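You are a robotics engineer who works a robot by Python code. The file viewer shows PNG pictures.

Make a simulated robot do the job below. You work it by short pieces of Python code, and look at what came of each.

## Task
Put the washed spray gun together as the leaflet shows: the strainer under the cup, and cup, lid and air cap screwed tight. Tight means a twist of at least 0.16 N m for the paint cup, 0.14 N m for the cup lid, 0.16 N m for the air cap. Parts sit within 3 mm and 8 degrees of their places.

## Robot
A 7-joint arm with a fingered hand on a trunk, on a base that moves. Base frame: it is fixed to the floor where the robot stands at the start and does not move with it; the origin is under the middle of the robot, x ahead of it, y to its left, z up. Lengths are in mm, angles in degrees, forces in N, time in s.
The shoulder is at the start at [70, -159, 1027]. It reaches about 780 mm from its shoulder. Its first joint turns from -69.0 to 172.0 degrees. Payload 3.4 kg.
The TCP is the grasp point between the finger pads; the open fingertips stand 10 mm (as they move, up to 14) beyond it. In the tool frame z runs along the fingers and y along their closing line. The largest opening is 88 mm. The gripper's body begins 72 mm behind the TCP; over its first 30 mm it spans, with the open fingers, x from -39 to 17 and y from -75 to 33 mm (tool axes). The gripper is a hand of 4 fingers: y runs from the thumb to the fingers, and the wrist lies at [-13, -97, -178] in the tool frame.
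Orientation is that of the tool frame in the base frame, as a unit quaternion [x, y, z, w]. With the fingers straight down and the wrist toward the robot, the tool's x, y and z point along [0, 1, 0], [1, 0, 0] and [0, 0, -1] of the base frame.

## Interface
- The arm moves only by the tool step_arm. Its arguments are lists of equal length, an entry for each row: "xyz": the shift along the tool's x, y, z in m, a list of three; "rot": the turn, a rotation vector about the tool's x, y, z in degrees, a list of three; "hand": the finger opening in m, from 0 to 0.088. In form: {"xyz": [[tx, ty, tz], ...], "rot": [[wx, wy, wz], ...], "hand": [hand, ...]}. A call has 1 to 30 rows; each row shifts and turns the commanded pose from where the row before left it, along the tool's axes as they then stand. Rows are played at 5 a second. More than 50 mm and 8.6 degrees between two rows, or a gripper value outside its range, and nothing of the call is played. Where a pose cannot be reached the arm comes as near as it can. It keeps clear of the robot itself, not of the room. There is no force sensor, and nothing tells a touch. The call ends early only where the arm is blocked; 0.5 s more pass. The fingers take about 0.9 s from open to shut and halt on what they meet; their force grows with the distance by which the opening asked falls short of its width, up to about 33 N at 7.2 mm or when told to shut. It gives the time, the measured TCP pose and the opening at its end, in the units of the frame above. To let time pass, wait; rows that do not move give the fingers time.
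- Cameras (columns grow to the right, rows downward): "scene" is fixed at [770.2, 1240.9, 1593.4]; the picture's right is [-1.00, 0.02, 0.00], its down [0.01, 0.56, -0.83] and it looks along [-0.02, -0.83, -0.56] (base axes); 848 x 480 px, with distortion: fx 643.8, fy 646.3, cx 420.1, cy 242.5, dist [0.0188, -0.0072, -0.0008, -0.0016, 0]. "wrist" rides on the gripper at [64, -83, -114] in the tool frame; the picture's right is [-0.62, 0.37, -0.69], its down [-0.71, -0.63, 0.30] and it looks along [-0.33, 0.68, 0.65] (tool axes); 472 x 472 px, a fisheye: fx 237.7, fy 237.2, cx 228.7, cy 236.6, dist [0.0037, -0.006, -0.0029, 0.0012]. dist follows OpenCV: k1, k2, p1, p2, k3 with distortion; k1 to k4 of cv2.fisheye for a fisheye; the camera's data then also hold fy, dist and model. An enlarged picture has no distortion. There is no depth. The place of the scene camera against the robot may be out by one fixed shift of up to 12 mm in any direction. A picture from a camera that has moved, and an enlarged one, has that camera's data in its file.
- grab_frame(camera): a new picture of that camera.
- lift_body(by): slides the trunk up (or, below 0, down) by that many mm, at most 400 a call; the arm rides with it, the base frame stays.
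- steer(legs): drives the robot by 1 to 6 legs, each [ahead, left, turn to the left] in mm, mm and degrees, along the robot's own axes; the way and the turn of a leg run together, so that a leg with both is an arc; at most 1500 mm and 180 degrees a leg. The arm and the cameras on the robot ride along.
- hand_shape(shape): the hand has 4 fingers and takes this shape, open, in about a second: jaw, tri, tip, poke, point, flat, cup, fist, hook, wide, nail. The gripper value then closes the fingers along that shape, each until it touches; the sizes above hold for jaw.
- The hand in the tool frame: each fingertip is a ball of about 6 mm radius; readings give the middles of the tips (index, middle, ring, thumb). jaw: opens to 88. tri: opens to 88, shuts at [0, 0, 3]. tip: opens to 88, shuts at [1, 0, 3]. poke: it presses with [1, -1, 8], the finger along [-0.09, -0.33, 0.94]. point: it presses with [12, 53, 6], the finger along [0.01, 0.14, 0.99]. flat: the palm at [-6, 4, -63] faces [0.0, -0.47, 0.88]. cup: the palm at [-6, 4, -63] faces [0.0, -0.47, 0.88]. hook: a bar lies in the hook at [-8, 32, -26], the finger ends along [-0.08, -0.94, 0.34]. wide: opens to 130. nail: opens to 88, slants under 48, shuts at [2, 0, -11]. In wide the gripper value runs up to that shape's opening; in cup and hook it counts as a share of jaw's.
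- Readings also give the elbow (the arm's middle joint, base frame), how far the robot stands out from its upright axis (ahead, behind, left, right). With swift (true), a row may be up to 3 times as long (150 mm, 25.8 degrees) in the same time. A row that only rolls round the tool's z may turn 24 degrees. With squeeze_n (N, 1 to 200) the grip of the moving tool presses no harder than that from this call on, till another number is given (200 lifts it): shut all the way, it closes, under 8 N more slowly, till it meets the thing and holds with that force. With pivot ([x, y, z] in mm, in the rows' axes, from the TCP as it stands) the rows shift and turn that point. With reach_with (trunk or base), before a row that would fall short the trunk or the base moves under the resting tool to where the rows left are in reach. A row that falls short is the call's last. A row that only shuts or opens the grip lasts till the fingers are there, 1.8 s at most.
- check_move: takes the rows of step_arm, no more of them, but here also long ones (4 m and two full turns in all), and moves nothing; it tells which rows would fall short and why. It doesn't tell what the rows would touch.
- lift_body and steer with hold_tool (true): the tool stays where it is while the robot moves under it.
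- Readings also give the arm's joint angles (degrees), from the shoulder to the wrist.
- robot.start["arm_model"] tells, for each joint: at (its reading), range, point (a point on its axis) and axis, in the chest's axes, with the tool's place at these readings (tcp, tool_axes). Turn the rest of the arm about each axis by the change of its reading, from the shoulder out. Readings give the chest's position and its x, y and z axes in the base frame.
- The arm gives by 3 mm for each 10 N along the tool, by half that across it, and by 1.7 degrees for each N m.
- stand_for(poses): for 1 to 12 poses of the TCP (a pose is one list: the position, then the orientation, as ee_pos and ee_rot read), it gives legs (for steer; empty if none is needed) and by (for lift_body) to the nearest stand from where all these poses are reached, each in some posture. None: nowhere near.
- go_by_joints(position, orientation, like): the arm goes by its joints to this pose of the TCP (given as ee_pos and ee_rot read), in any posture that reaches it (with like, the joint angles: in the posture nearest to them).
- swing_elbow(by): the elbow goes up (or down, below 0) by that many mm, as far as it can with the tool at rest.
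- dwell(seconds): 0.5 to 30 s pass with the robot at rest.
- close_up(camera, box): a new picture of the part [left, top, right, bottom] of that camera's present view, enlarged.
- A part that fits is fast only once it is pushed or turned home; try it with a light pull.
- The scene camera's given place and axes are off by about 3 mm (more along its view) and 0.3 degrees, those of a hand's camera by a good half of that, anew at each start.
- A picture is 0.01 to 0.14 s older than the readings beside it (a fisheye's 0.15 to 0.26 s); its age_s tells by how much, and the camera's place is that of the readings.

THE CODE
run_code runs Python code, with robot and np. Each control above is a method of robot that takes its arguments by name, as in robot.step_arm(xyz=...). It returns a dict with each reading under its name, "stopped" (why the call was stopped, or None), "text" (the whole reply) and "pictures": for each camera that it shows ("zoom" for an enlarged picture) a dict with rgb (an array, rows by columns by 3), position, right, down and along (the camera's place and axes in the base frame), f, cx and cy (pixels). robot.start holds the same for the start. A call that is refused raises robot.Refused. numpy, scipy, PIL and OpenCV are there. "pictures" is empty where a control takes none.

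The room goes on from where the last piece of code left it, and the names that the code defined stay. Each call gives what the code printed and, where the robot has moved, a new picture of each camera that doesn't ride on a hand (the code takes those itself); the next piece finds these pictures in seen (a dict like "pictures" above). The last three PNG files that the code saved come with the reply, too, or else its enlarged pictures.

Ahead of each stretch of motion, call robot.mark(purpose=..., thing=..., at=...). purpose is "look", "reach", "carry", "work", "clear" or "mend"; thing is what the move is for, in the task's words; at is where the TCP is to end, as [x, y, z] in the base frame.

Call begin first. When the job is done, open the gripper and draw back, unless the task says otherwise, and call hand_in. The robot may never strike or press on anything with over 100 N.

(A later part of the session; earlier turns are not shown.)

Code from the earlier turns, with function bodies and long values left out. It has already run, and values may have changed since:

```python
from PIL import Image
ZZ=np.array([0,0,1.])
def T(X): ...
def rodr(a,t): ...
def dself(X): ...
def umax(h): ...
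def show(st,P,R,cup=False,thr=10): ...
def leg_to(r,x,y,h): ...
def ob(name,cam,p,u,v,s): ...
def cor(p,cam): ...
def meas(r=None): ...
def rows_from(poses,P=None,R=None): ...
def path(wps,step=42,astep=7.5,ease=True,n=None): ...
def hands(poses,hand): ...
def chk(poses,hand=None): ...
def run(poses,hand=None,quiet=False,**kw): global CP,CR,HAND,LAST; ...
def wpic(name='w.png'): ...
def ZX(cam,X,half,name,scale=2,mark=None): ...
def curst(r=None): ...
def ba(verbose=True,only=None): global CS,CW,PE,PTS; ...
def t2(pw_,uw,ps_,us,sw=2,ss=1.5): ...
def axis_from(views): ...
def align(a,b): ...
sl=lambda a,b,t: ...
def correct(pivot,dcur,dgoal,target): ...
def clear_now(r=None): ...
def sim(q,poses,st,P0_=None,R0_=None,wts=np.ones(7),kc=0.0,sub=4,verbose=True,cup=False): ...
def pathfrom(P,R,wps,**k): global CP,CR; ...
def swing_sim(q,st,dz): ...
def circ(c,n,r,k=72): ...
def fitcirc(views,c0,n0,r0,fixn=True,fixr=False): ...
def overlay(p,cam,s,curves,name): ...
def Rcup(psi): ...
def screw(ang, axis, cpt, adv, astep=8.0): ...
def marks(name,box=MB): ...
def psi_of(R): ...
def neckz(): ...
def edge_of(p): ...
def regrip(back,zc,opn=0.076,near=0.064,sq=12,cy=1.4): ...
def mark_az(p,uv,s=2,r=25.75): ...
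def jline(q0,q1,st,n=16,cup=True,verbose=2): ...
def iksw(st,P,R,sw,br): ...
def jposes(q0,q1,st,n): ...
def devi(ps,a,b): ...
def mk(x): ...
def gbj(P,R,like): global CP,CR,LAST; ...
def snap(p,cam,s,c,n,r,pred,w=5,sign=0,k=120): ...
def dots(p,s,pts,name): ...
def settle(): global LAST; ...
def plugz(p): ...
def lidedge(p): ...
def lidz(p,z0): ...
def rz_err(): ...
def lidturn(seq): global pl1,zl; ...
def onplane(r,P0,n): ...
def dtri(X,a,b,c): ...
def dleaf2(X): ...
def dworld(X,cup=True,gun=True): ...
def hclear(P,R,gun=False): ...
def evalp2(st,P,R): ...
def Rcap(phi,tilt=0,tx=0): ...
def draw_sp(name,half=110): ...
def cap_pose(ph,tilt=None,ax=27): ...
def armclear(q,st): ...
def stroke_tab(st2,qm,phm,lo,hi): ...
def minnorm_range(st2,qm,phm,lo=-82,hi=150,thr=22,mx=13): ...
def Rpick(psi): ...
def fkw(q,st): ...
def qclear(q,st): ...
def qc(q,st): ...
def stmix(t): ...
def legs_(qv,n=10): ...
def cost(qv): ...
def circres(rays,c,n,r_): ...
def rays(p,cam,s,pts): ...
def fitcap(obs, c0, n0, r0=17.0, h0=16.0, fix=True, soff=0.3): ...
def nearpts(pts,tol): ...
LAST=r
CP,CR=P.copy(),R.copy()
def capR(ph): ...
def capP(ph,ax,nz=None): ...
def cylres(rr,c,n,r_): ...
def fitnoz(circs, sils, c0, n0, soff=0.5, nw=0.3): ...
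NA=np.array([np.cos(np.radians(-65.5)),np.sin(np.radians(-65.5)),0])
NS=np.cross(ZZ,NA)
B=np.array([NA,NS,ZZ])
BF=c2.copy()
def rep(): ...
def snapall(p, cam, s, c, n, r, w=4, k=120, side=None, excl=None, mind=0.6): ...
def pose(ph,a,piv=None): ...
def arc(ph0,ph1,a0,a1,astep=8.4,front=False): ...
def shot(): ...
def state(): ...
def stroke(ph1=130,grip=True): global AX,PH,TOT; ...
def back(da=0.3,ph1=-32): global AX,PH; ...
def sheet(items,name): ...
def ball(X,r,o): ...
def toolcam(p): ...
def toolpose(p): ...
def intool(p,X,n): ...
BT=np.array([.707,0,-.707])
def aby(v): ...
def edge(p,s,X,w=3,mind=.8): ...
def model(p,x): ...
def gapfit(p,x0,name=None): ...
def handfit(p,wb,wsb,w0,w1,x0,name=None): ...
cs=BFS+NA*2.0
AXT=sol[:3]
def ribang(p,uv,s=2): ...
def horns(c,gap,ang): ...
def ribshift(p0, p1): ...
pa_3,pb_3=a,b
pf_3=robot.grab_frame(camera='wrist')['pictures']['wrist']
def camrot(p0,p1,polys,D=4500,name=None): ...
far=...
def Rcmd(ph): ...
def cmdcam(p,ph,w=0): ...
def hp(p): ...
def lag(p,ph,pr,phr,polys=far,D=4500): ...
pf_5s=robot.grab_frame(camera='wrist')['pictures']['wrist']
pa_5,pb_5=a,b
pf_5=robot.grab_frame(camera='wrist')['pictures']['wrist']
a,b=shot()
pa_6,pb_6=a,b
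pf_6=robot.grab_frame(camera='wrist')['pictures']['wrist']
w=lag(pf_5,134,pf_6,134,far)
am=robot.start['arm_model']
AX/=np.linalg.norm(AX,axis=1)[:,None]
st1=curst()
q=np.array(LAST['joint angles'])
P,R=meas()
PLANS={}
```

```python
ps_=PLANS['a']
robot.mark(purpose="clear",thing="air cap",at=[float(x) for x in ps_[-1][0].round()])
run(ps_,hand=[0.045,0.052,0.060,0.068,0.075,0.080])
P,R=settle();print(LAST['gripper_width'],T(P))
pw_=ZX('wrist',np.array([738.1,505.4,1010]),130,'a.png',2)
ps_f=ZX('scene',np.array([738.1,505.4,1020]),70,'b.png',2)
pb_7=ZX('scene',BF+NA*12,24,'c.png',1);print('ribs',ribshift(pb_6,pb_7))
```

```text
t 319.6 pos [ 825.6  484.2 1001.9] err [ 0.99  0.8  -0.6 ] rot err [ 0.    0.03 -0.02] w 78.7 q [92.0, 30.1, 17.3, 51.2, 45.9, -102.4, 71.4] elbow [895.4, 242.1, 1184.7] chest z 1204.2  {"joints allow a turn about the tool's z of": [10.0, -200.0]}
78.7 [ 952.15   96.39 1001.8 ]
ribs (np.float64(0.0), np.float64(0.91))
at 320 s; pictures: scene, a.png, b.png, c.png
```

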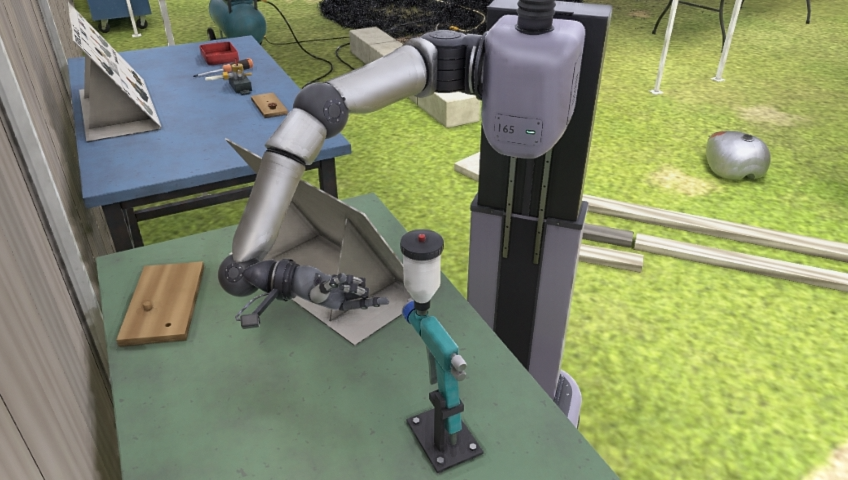

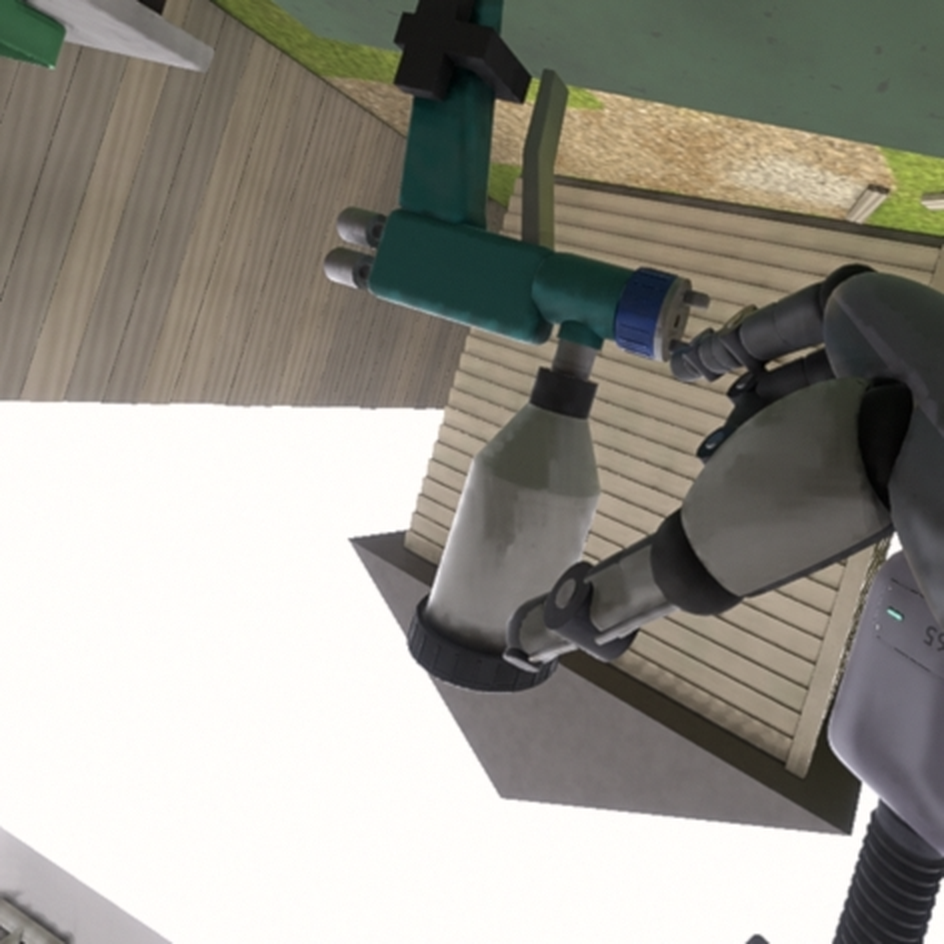

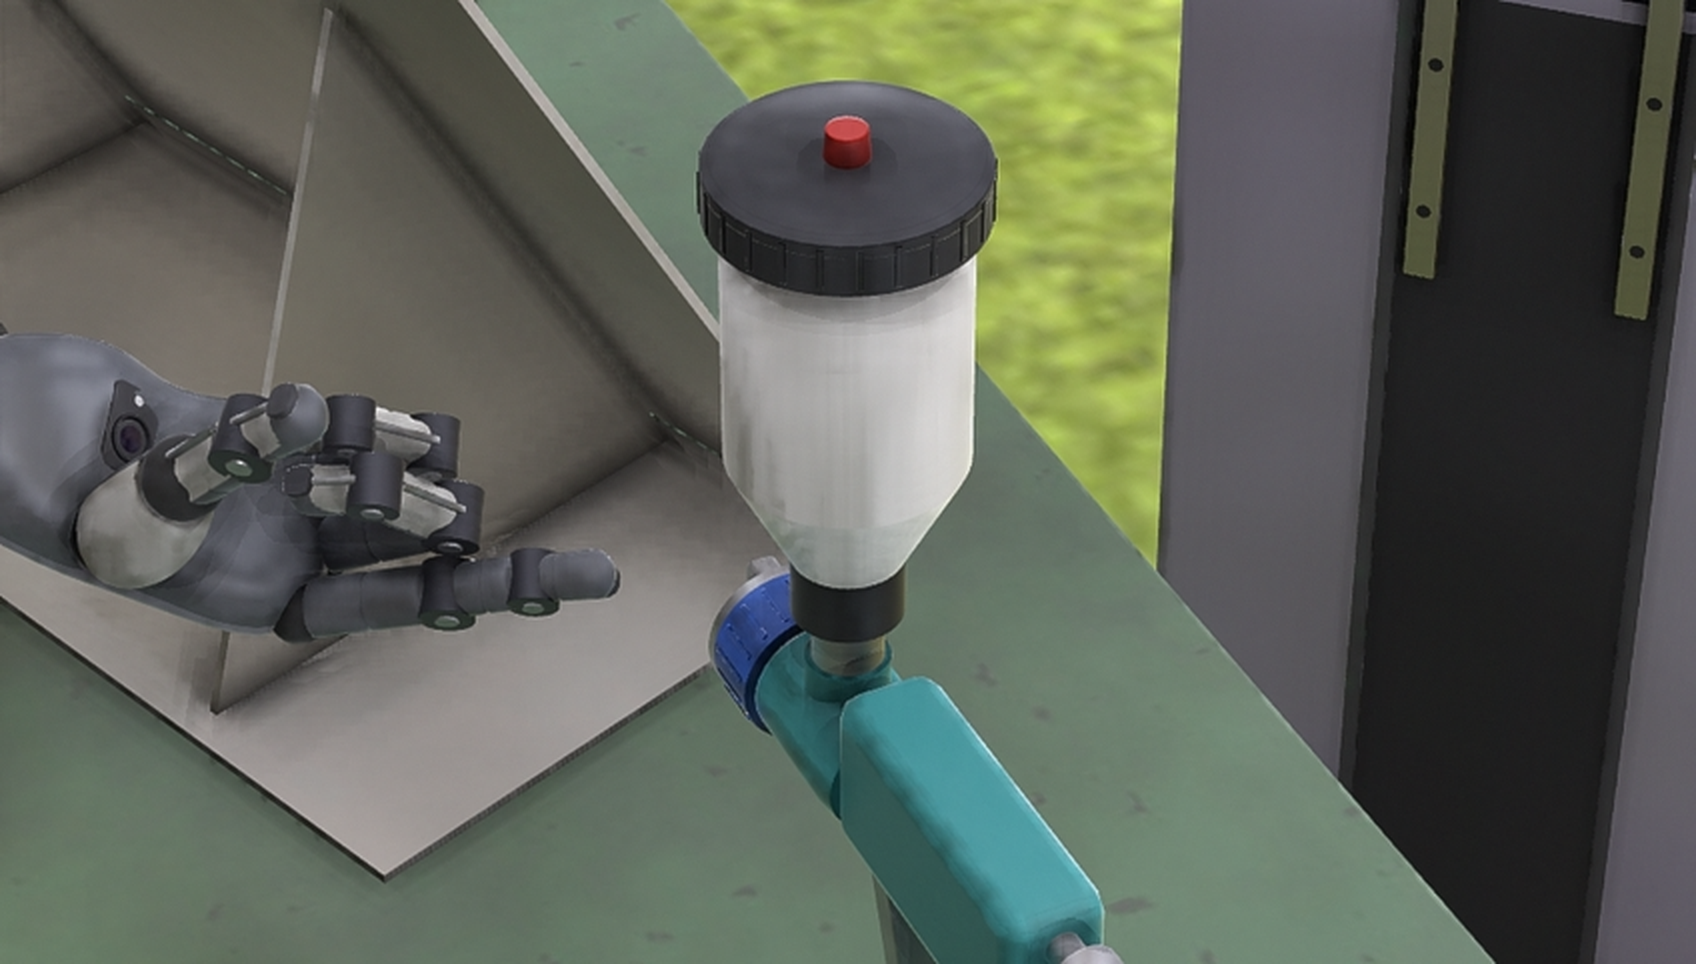

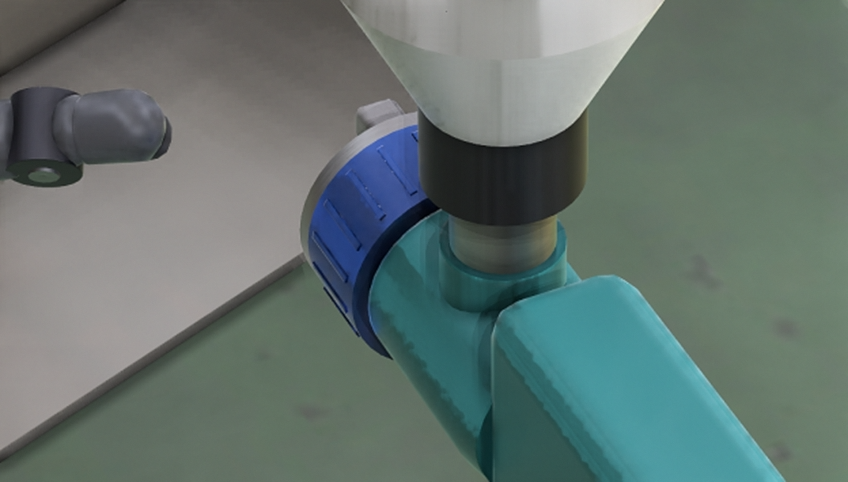

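```python
s0_=robot.start['pictures']['scene']['rgb'];s1_=robot.grab_frame(camera='scene')['pictures']['scene']['rgb']
Image.fromarray(np.vstack([np.hstack([s0_,s1_]),np.hstack([np.clip(np.abs(s0_.astype(int)-s1_)*3,0,255).astype(np.uint8),s1_*0])])).save('a.png')
ft=np.array(LAST['fingertips'])@R.T+P
for X in ft:
    v=B@(X-AXT);dc=np.hypot(max(0,v[0]-21),max(0,np.hypot(v[1],v[2])-17));print(v,'to cap',round(dc-6),'to cup',round(np.hypot(X[0]-738.1,X[1]-505.4)-31-6))
q=np.array(LAST['joint angles'])
A_=rodr(NA,np.radians(15))
ps_=path([(CP+NS*25+ZZ*65+NA*5,A_@CR)],step=25);o=sim(q,ps_,st1,verbose=0)
print([(round(float(hclear(p_+P-CP,r_).min())),np.round(armclear(x[0],st1)).tolist(),round(float(x[4]),1)) for (p_,r_),x in zip(ps_,o)],o[-1][0].round())
```

```text
[40.22 37.67 14.53] to cap 24 to cup 29
[74.29 89.84 32.49] to cap 89 to cup 89
[89.52 88.41 38.22] to cap 99 to cup 99
[ 40.23 103.46  81.67] to cap 110 to cup 80
[(52, [72.0, 106.0, 14.0], 0.0), (50, [90.0, 108.0, 16.0], 0.0), (53, [109.0, 109.0, 18.0], 0.0), (57, [124.0, 110.0, 19.0], 0.0), (59, [130.0, 110.0, 19.0], 0.0)] [109.  32.  11.  59.  39. -96.  69.]
at 320 s; pictures: a.png
```

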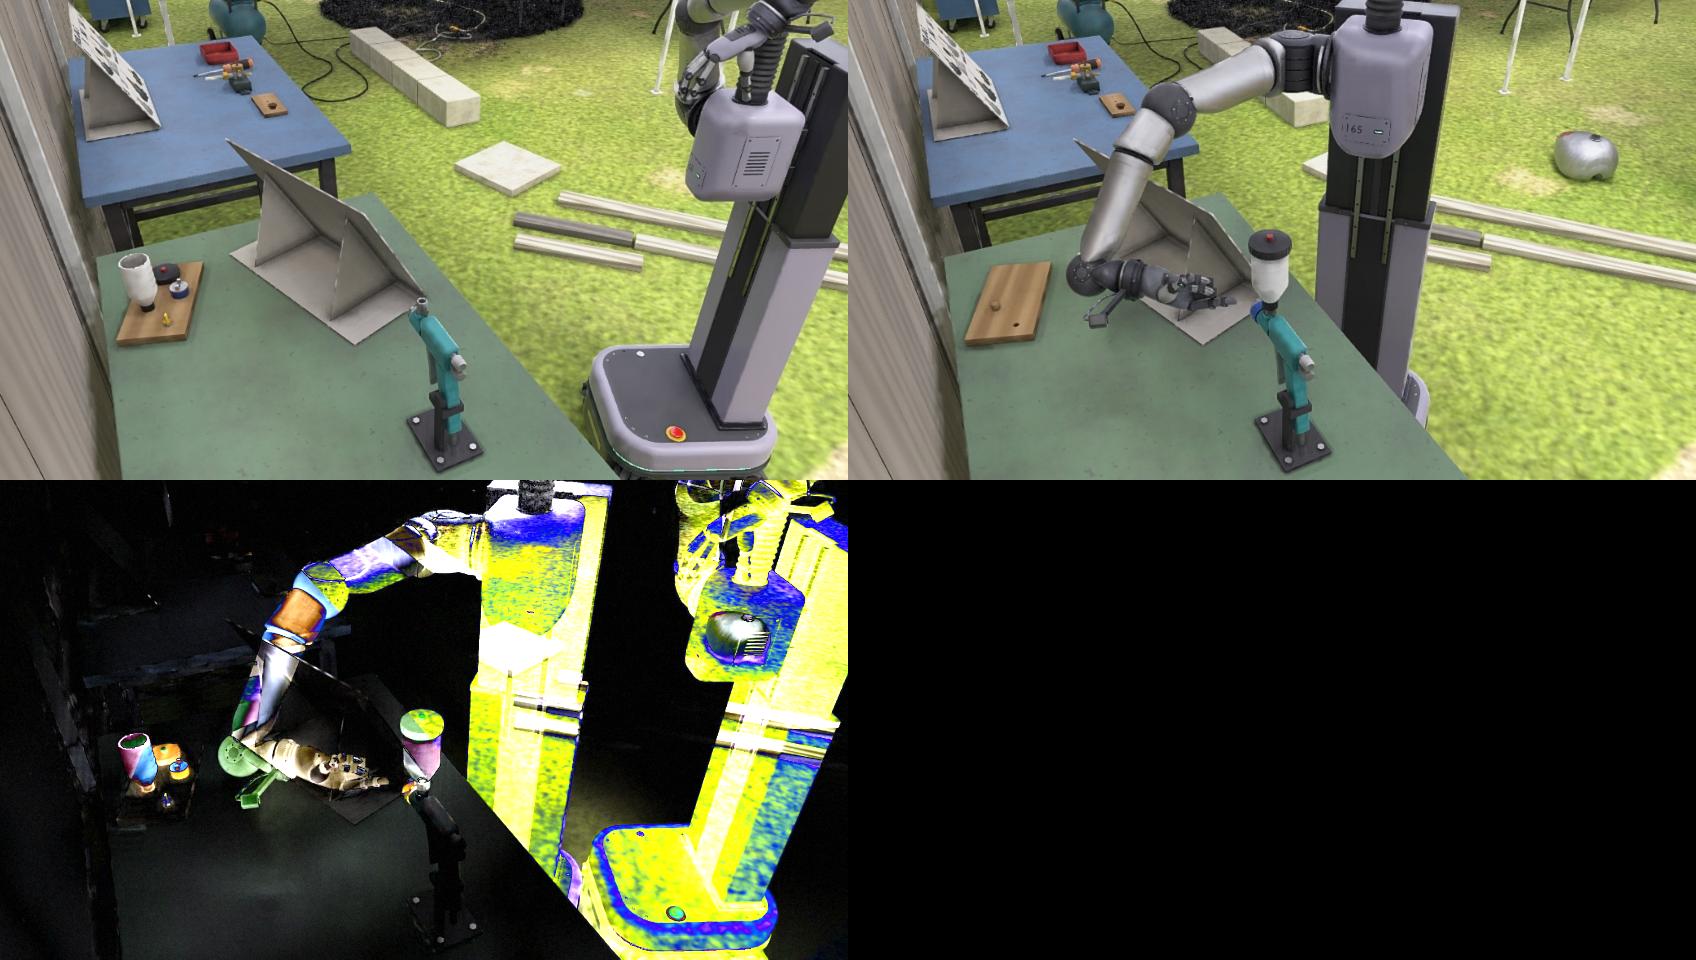

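```python
ps_=path([(CP+NS*60+ZZ*75+NA*5,rodr(NA,np.radians(20))@CR)],step=30);o=sim(q,ps_,st1,verbose=0)
cl=[(round(float(hclear(p_+P-CP,r_).min())),np.round(armclear(x[0],st1)).tolist(),round(float(x[4]),1)) for (p_,r_),x in zip(ps_,o)];print(cl)
assert min(c[0] for c in cl)>40 and min(c[1][0] for c in cl)>40 and min(c[1][2] for c in cl)>4 and max(c[2] for c in cl)<1
robot.mark(purpose="clear",thing="spray gun",at=[float(x) for x in ps_[-1][0].round()])
run(ps_,hand=0.085)
pb_8=ZX('scene',BF+NA*12,24,'c.png',1);print('ribs',ribshift(pb_6,pb_8))
ZX('scene',np.array([760,505.4,1020]),90,'b.png',2);
```

```text
[(54, [74.0, 106.0, 13.0], 0.0), (60, [95.0, 107.0, 14.0], 0.0), (72, [115.0, 107.0, 14.0], 0.0), (85, [129.0, 107.0, 14.0], 0.0), (91, [135.0, 107.0, 14.0], 0.0)]
t 321.6 pos [ 881.9  503.5 1078.7] err [ 0.62 -0.23  1.2 ] rot err [-0.26  0.15 -0.05] w 79.0 q [104.4, 30.8, 12.3, 43.5, 38.5, -101.7, 72.3] elbow [897.0, 233.6, 1238.4] chest z 1204.2  {"joints allow a turn about the tool's z of": [10.0, -180.0]}
ribs (np.float64(0.0), np.float64(0.88))
at 322 s; pictures: scene, c.png, b.png
```

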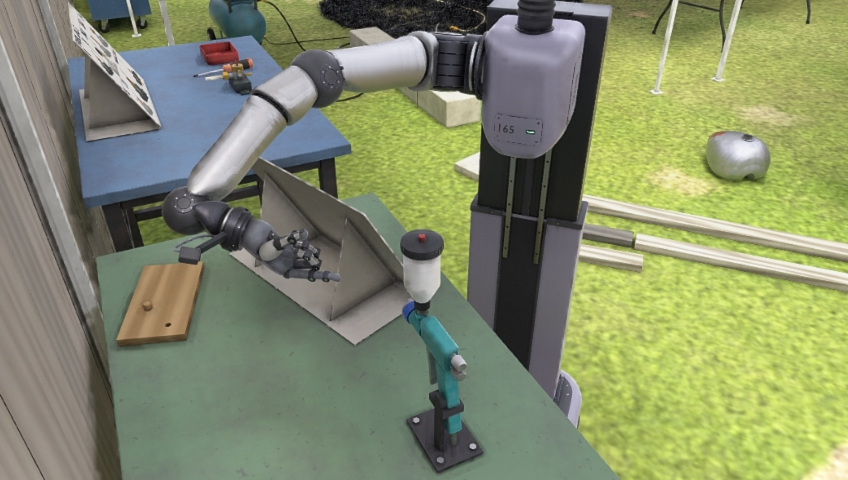

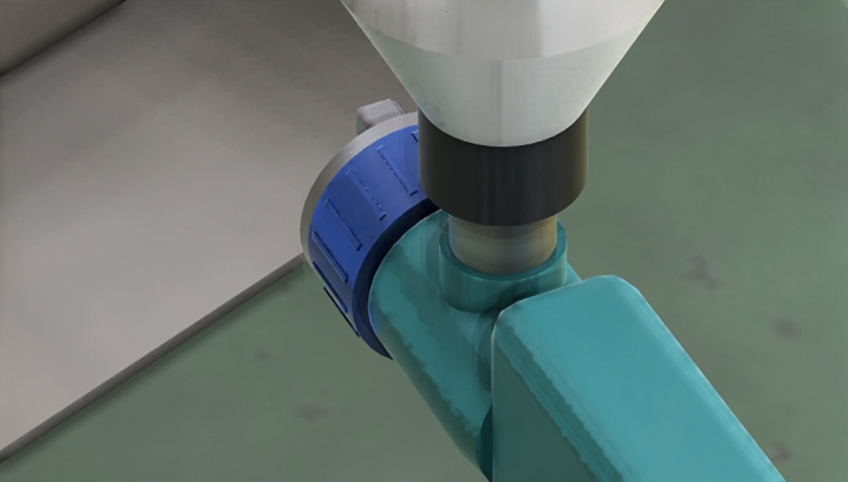

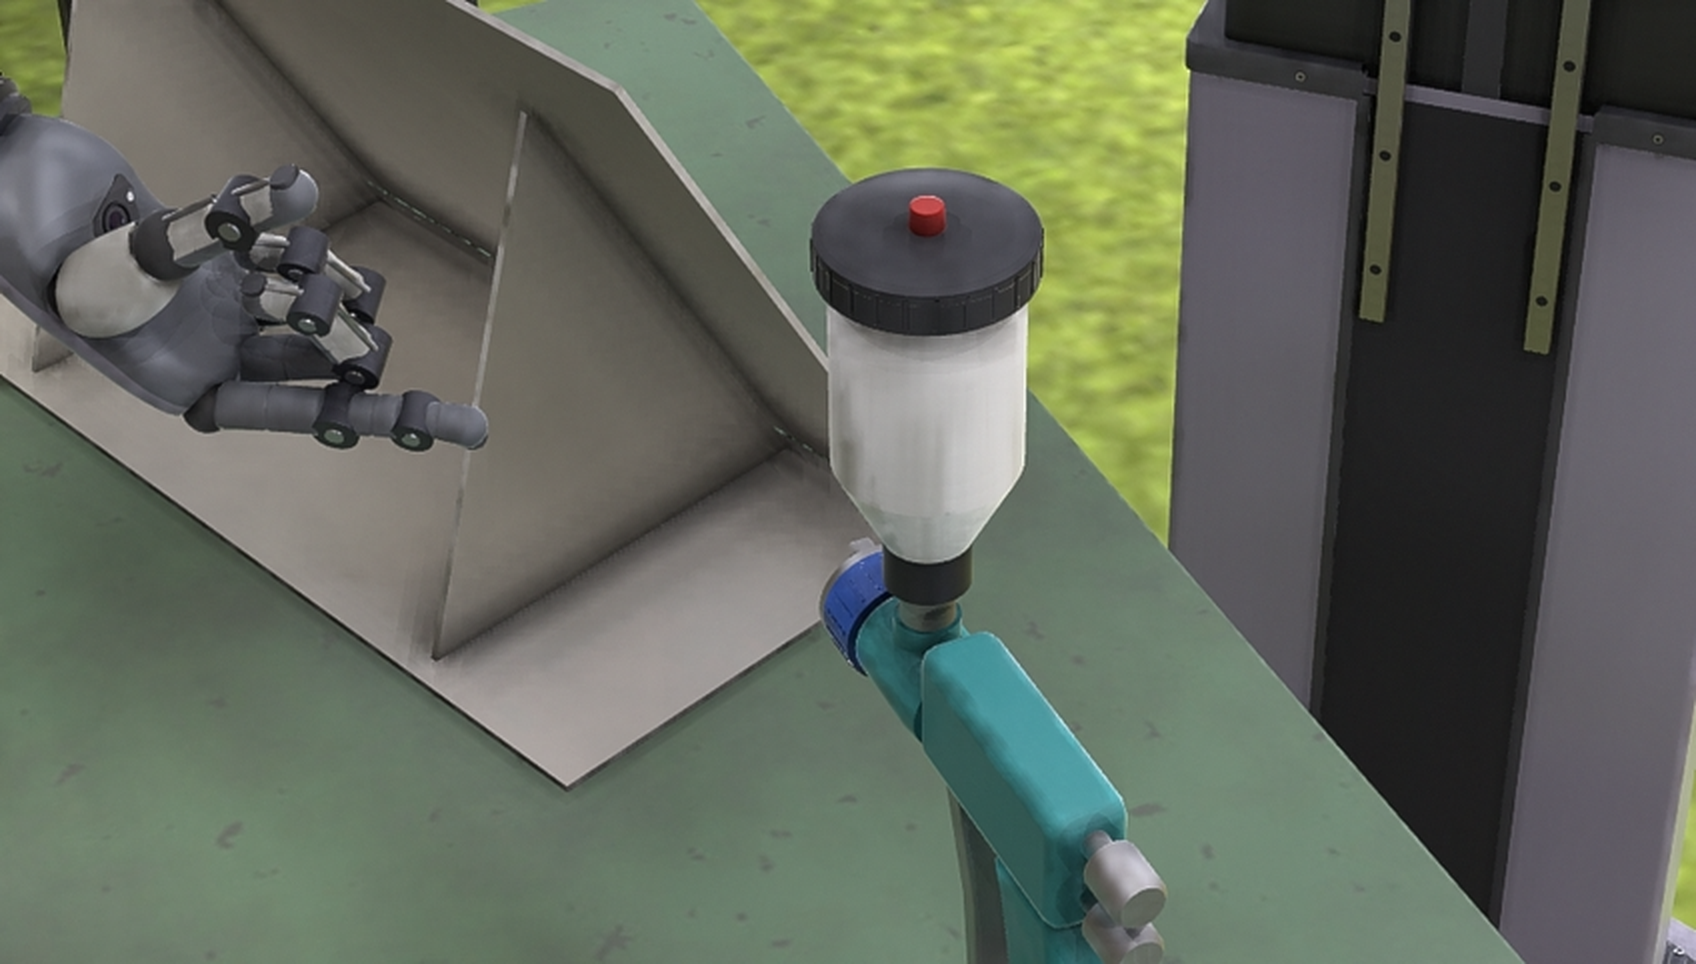

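Request:
hand_in()

```text
Handed in.
```

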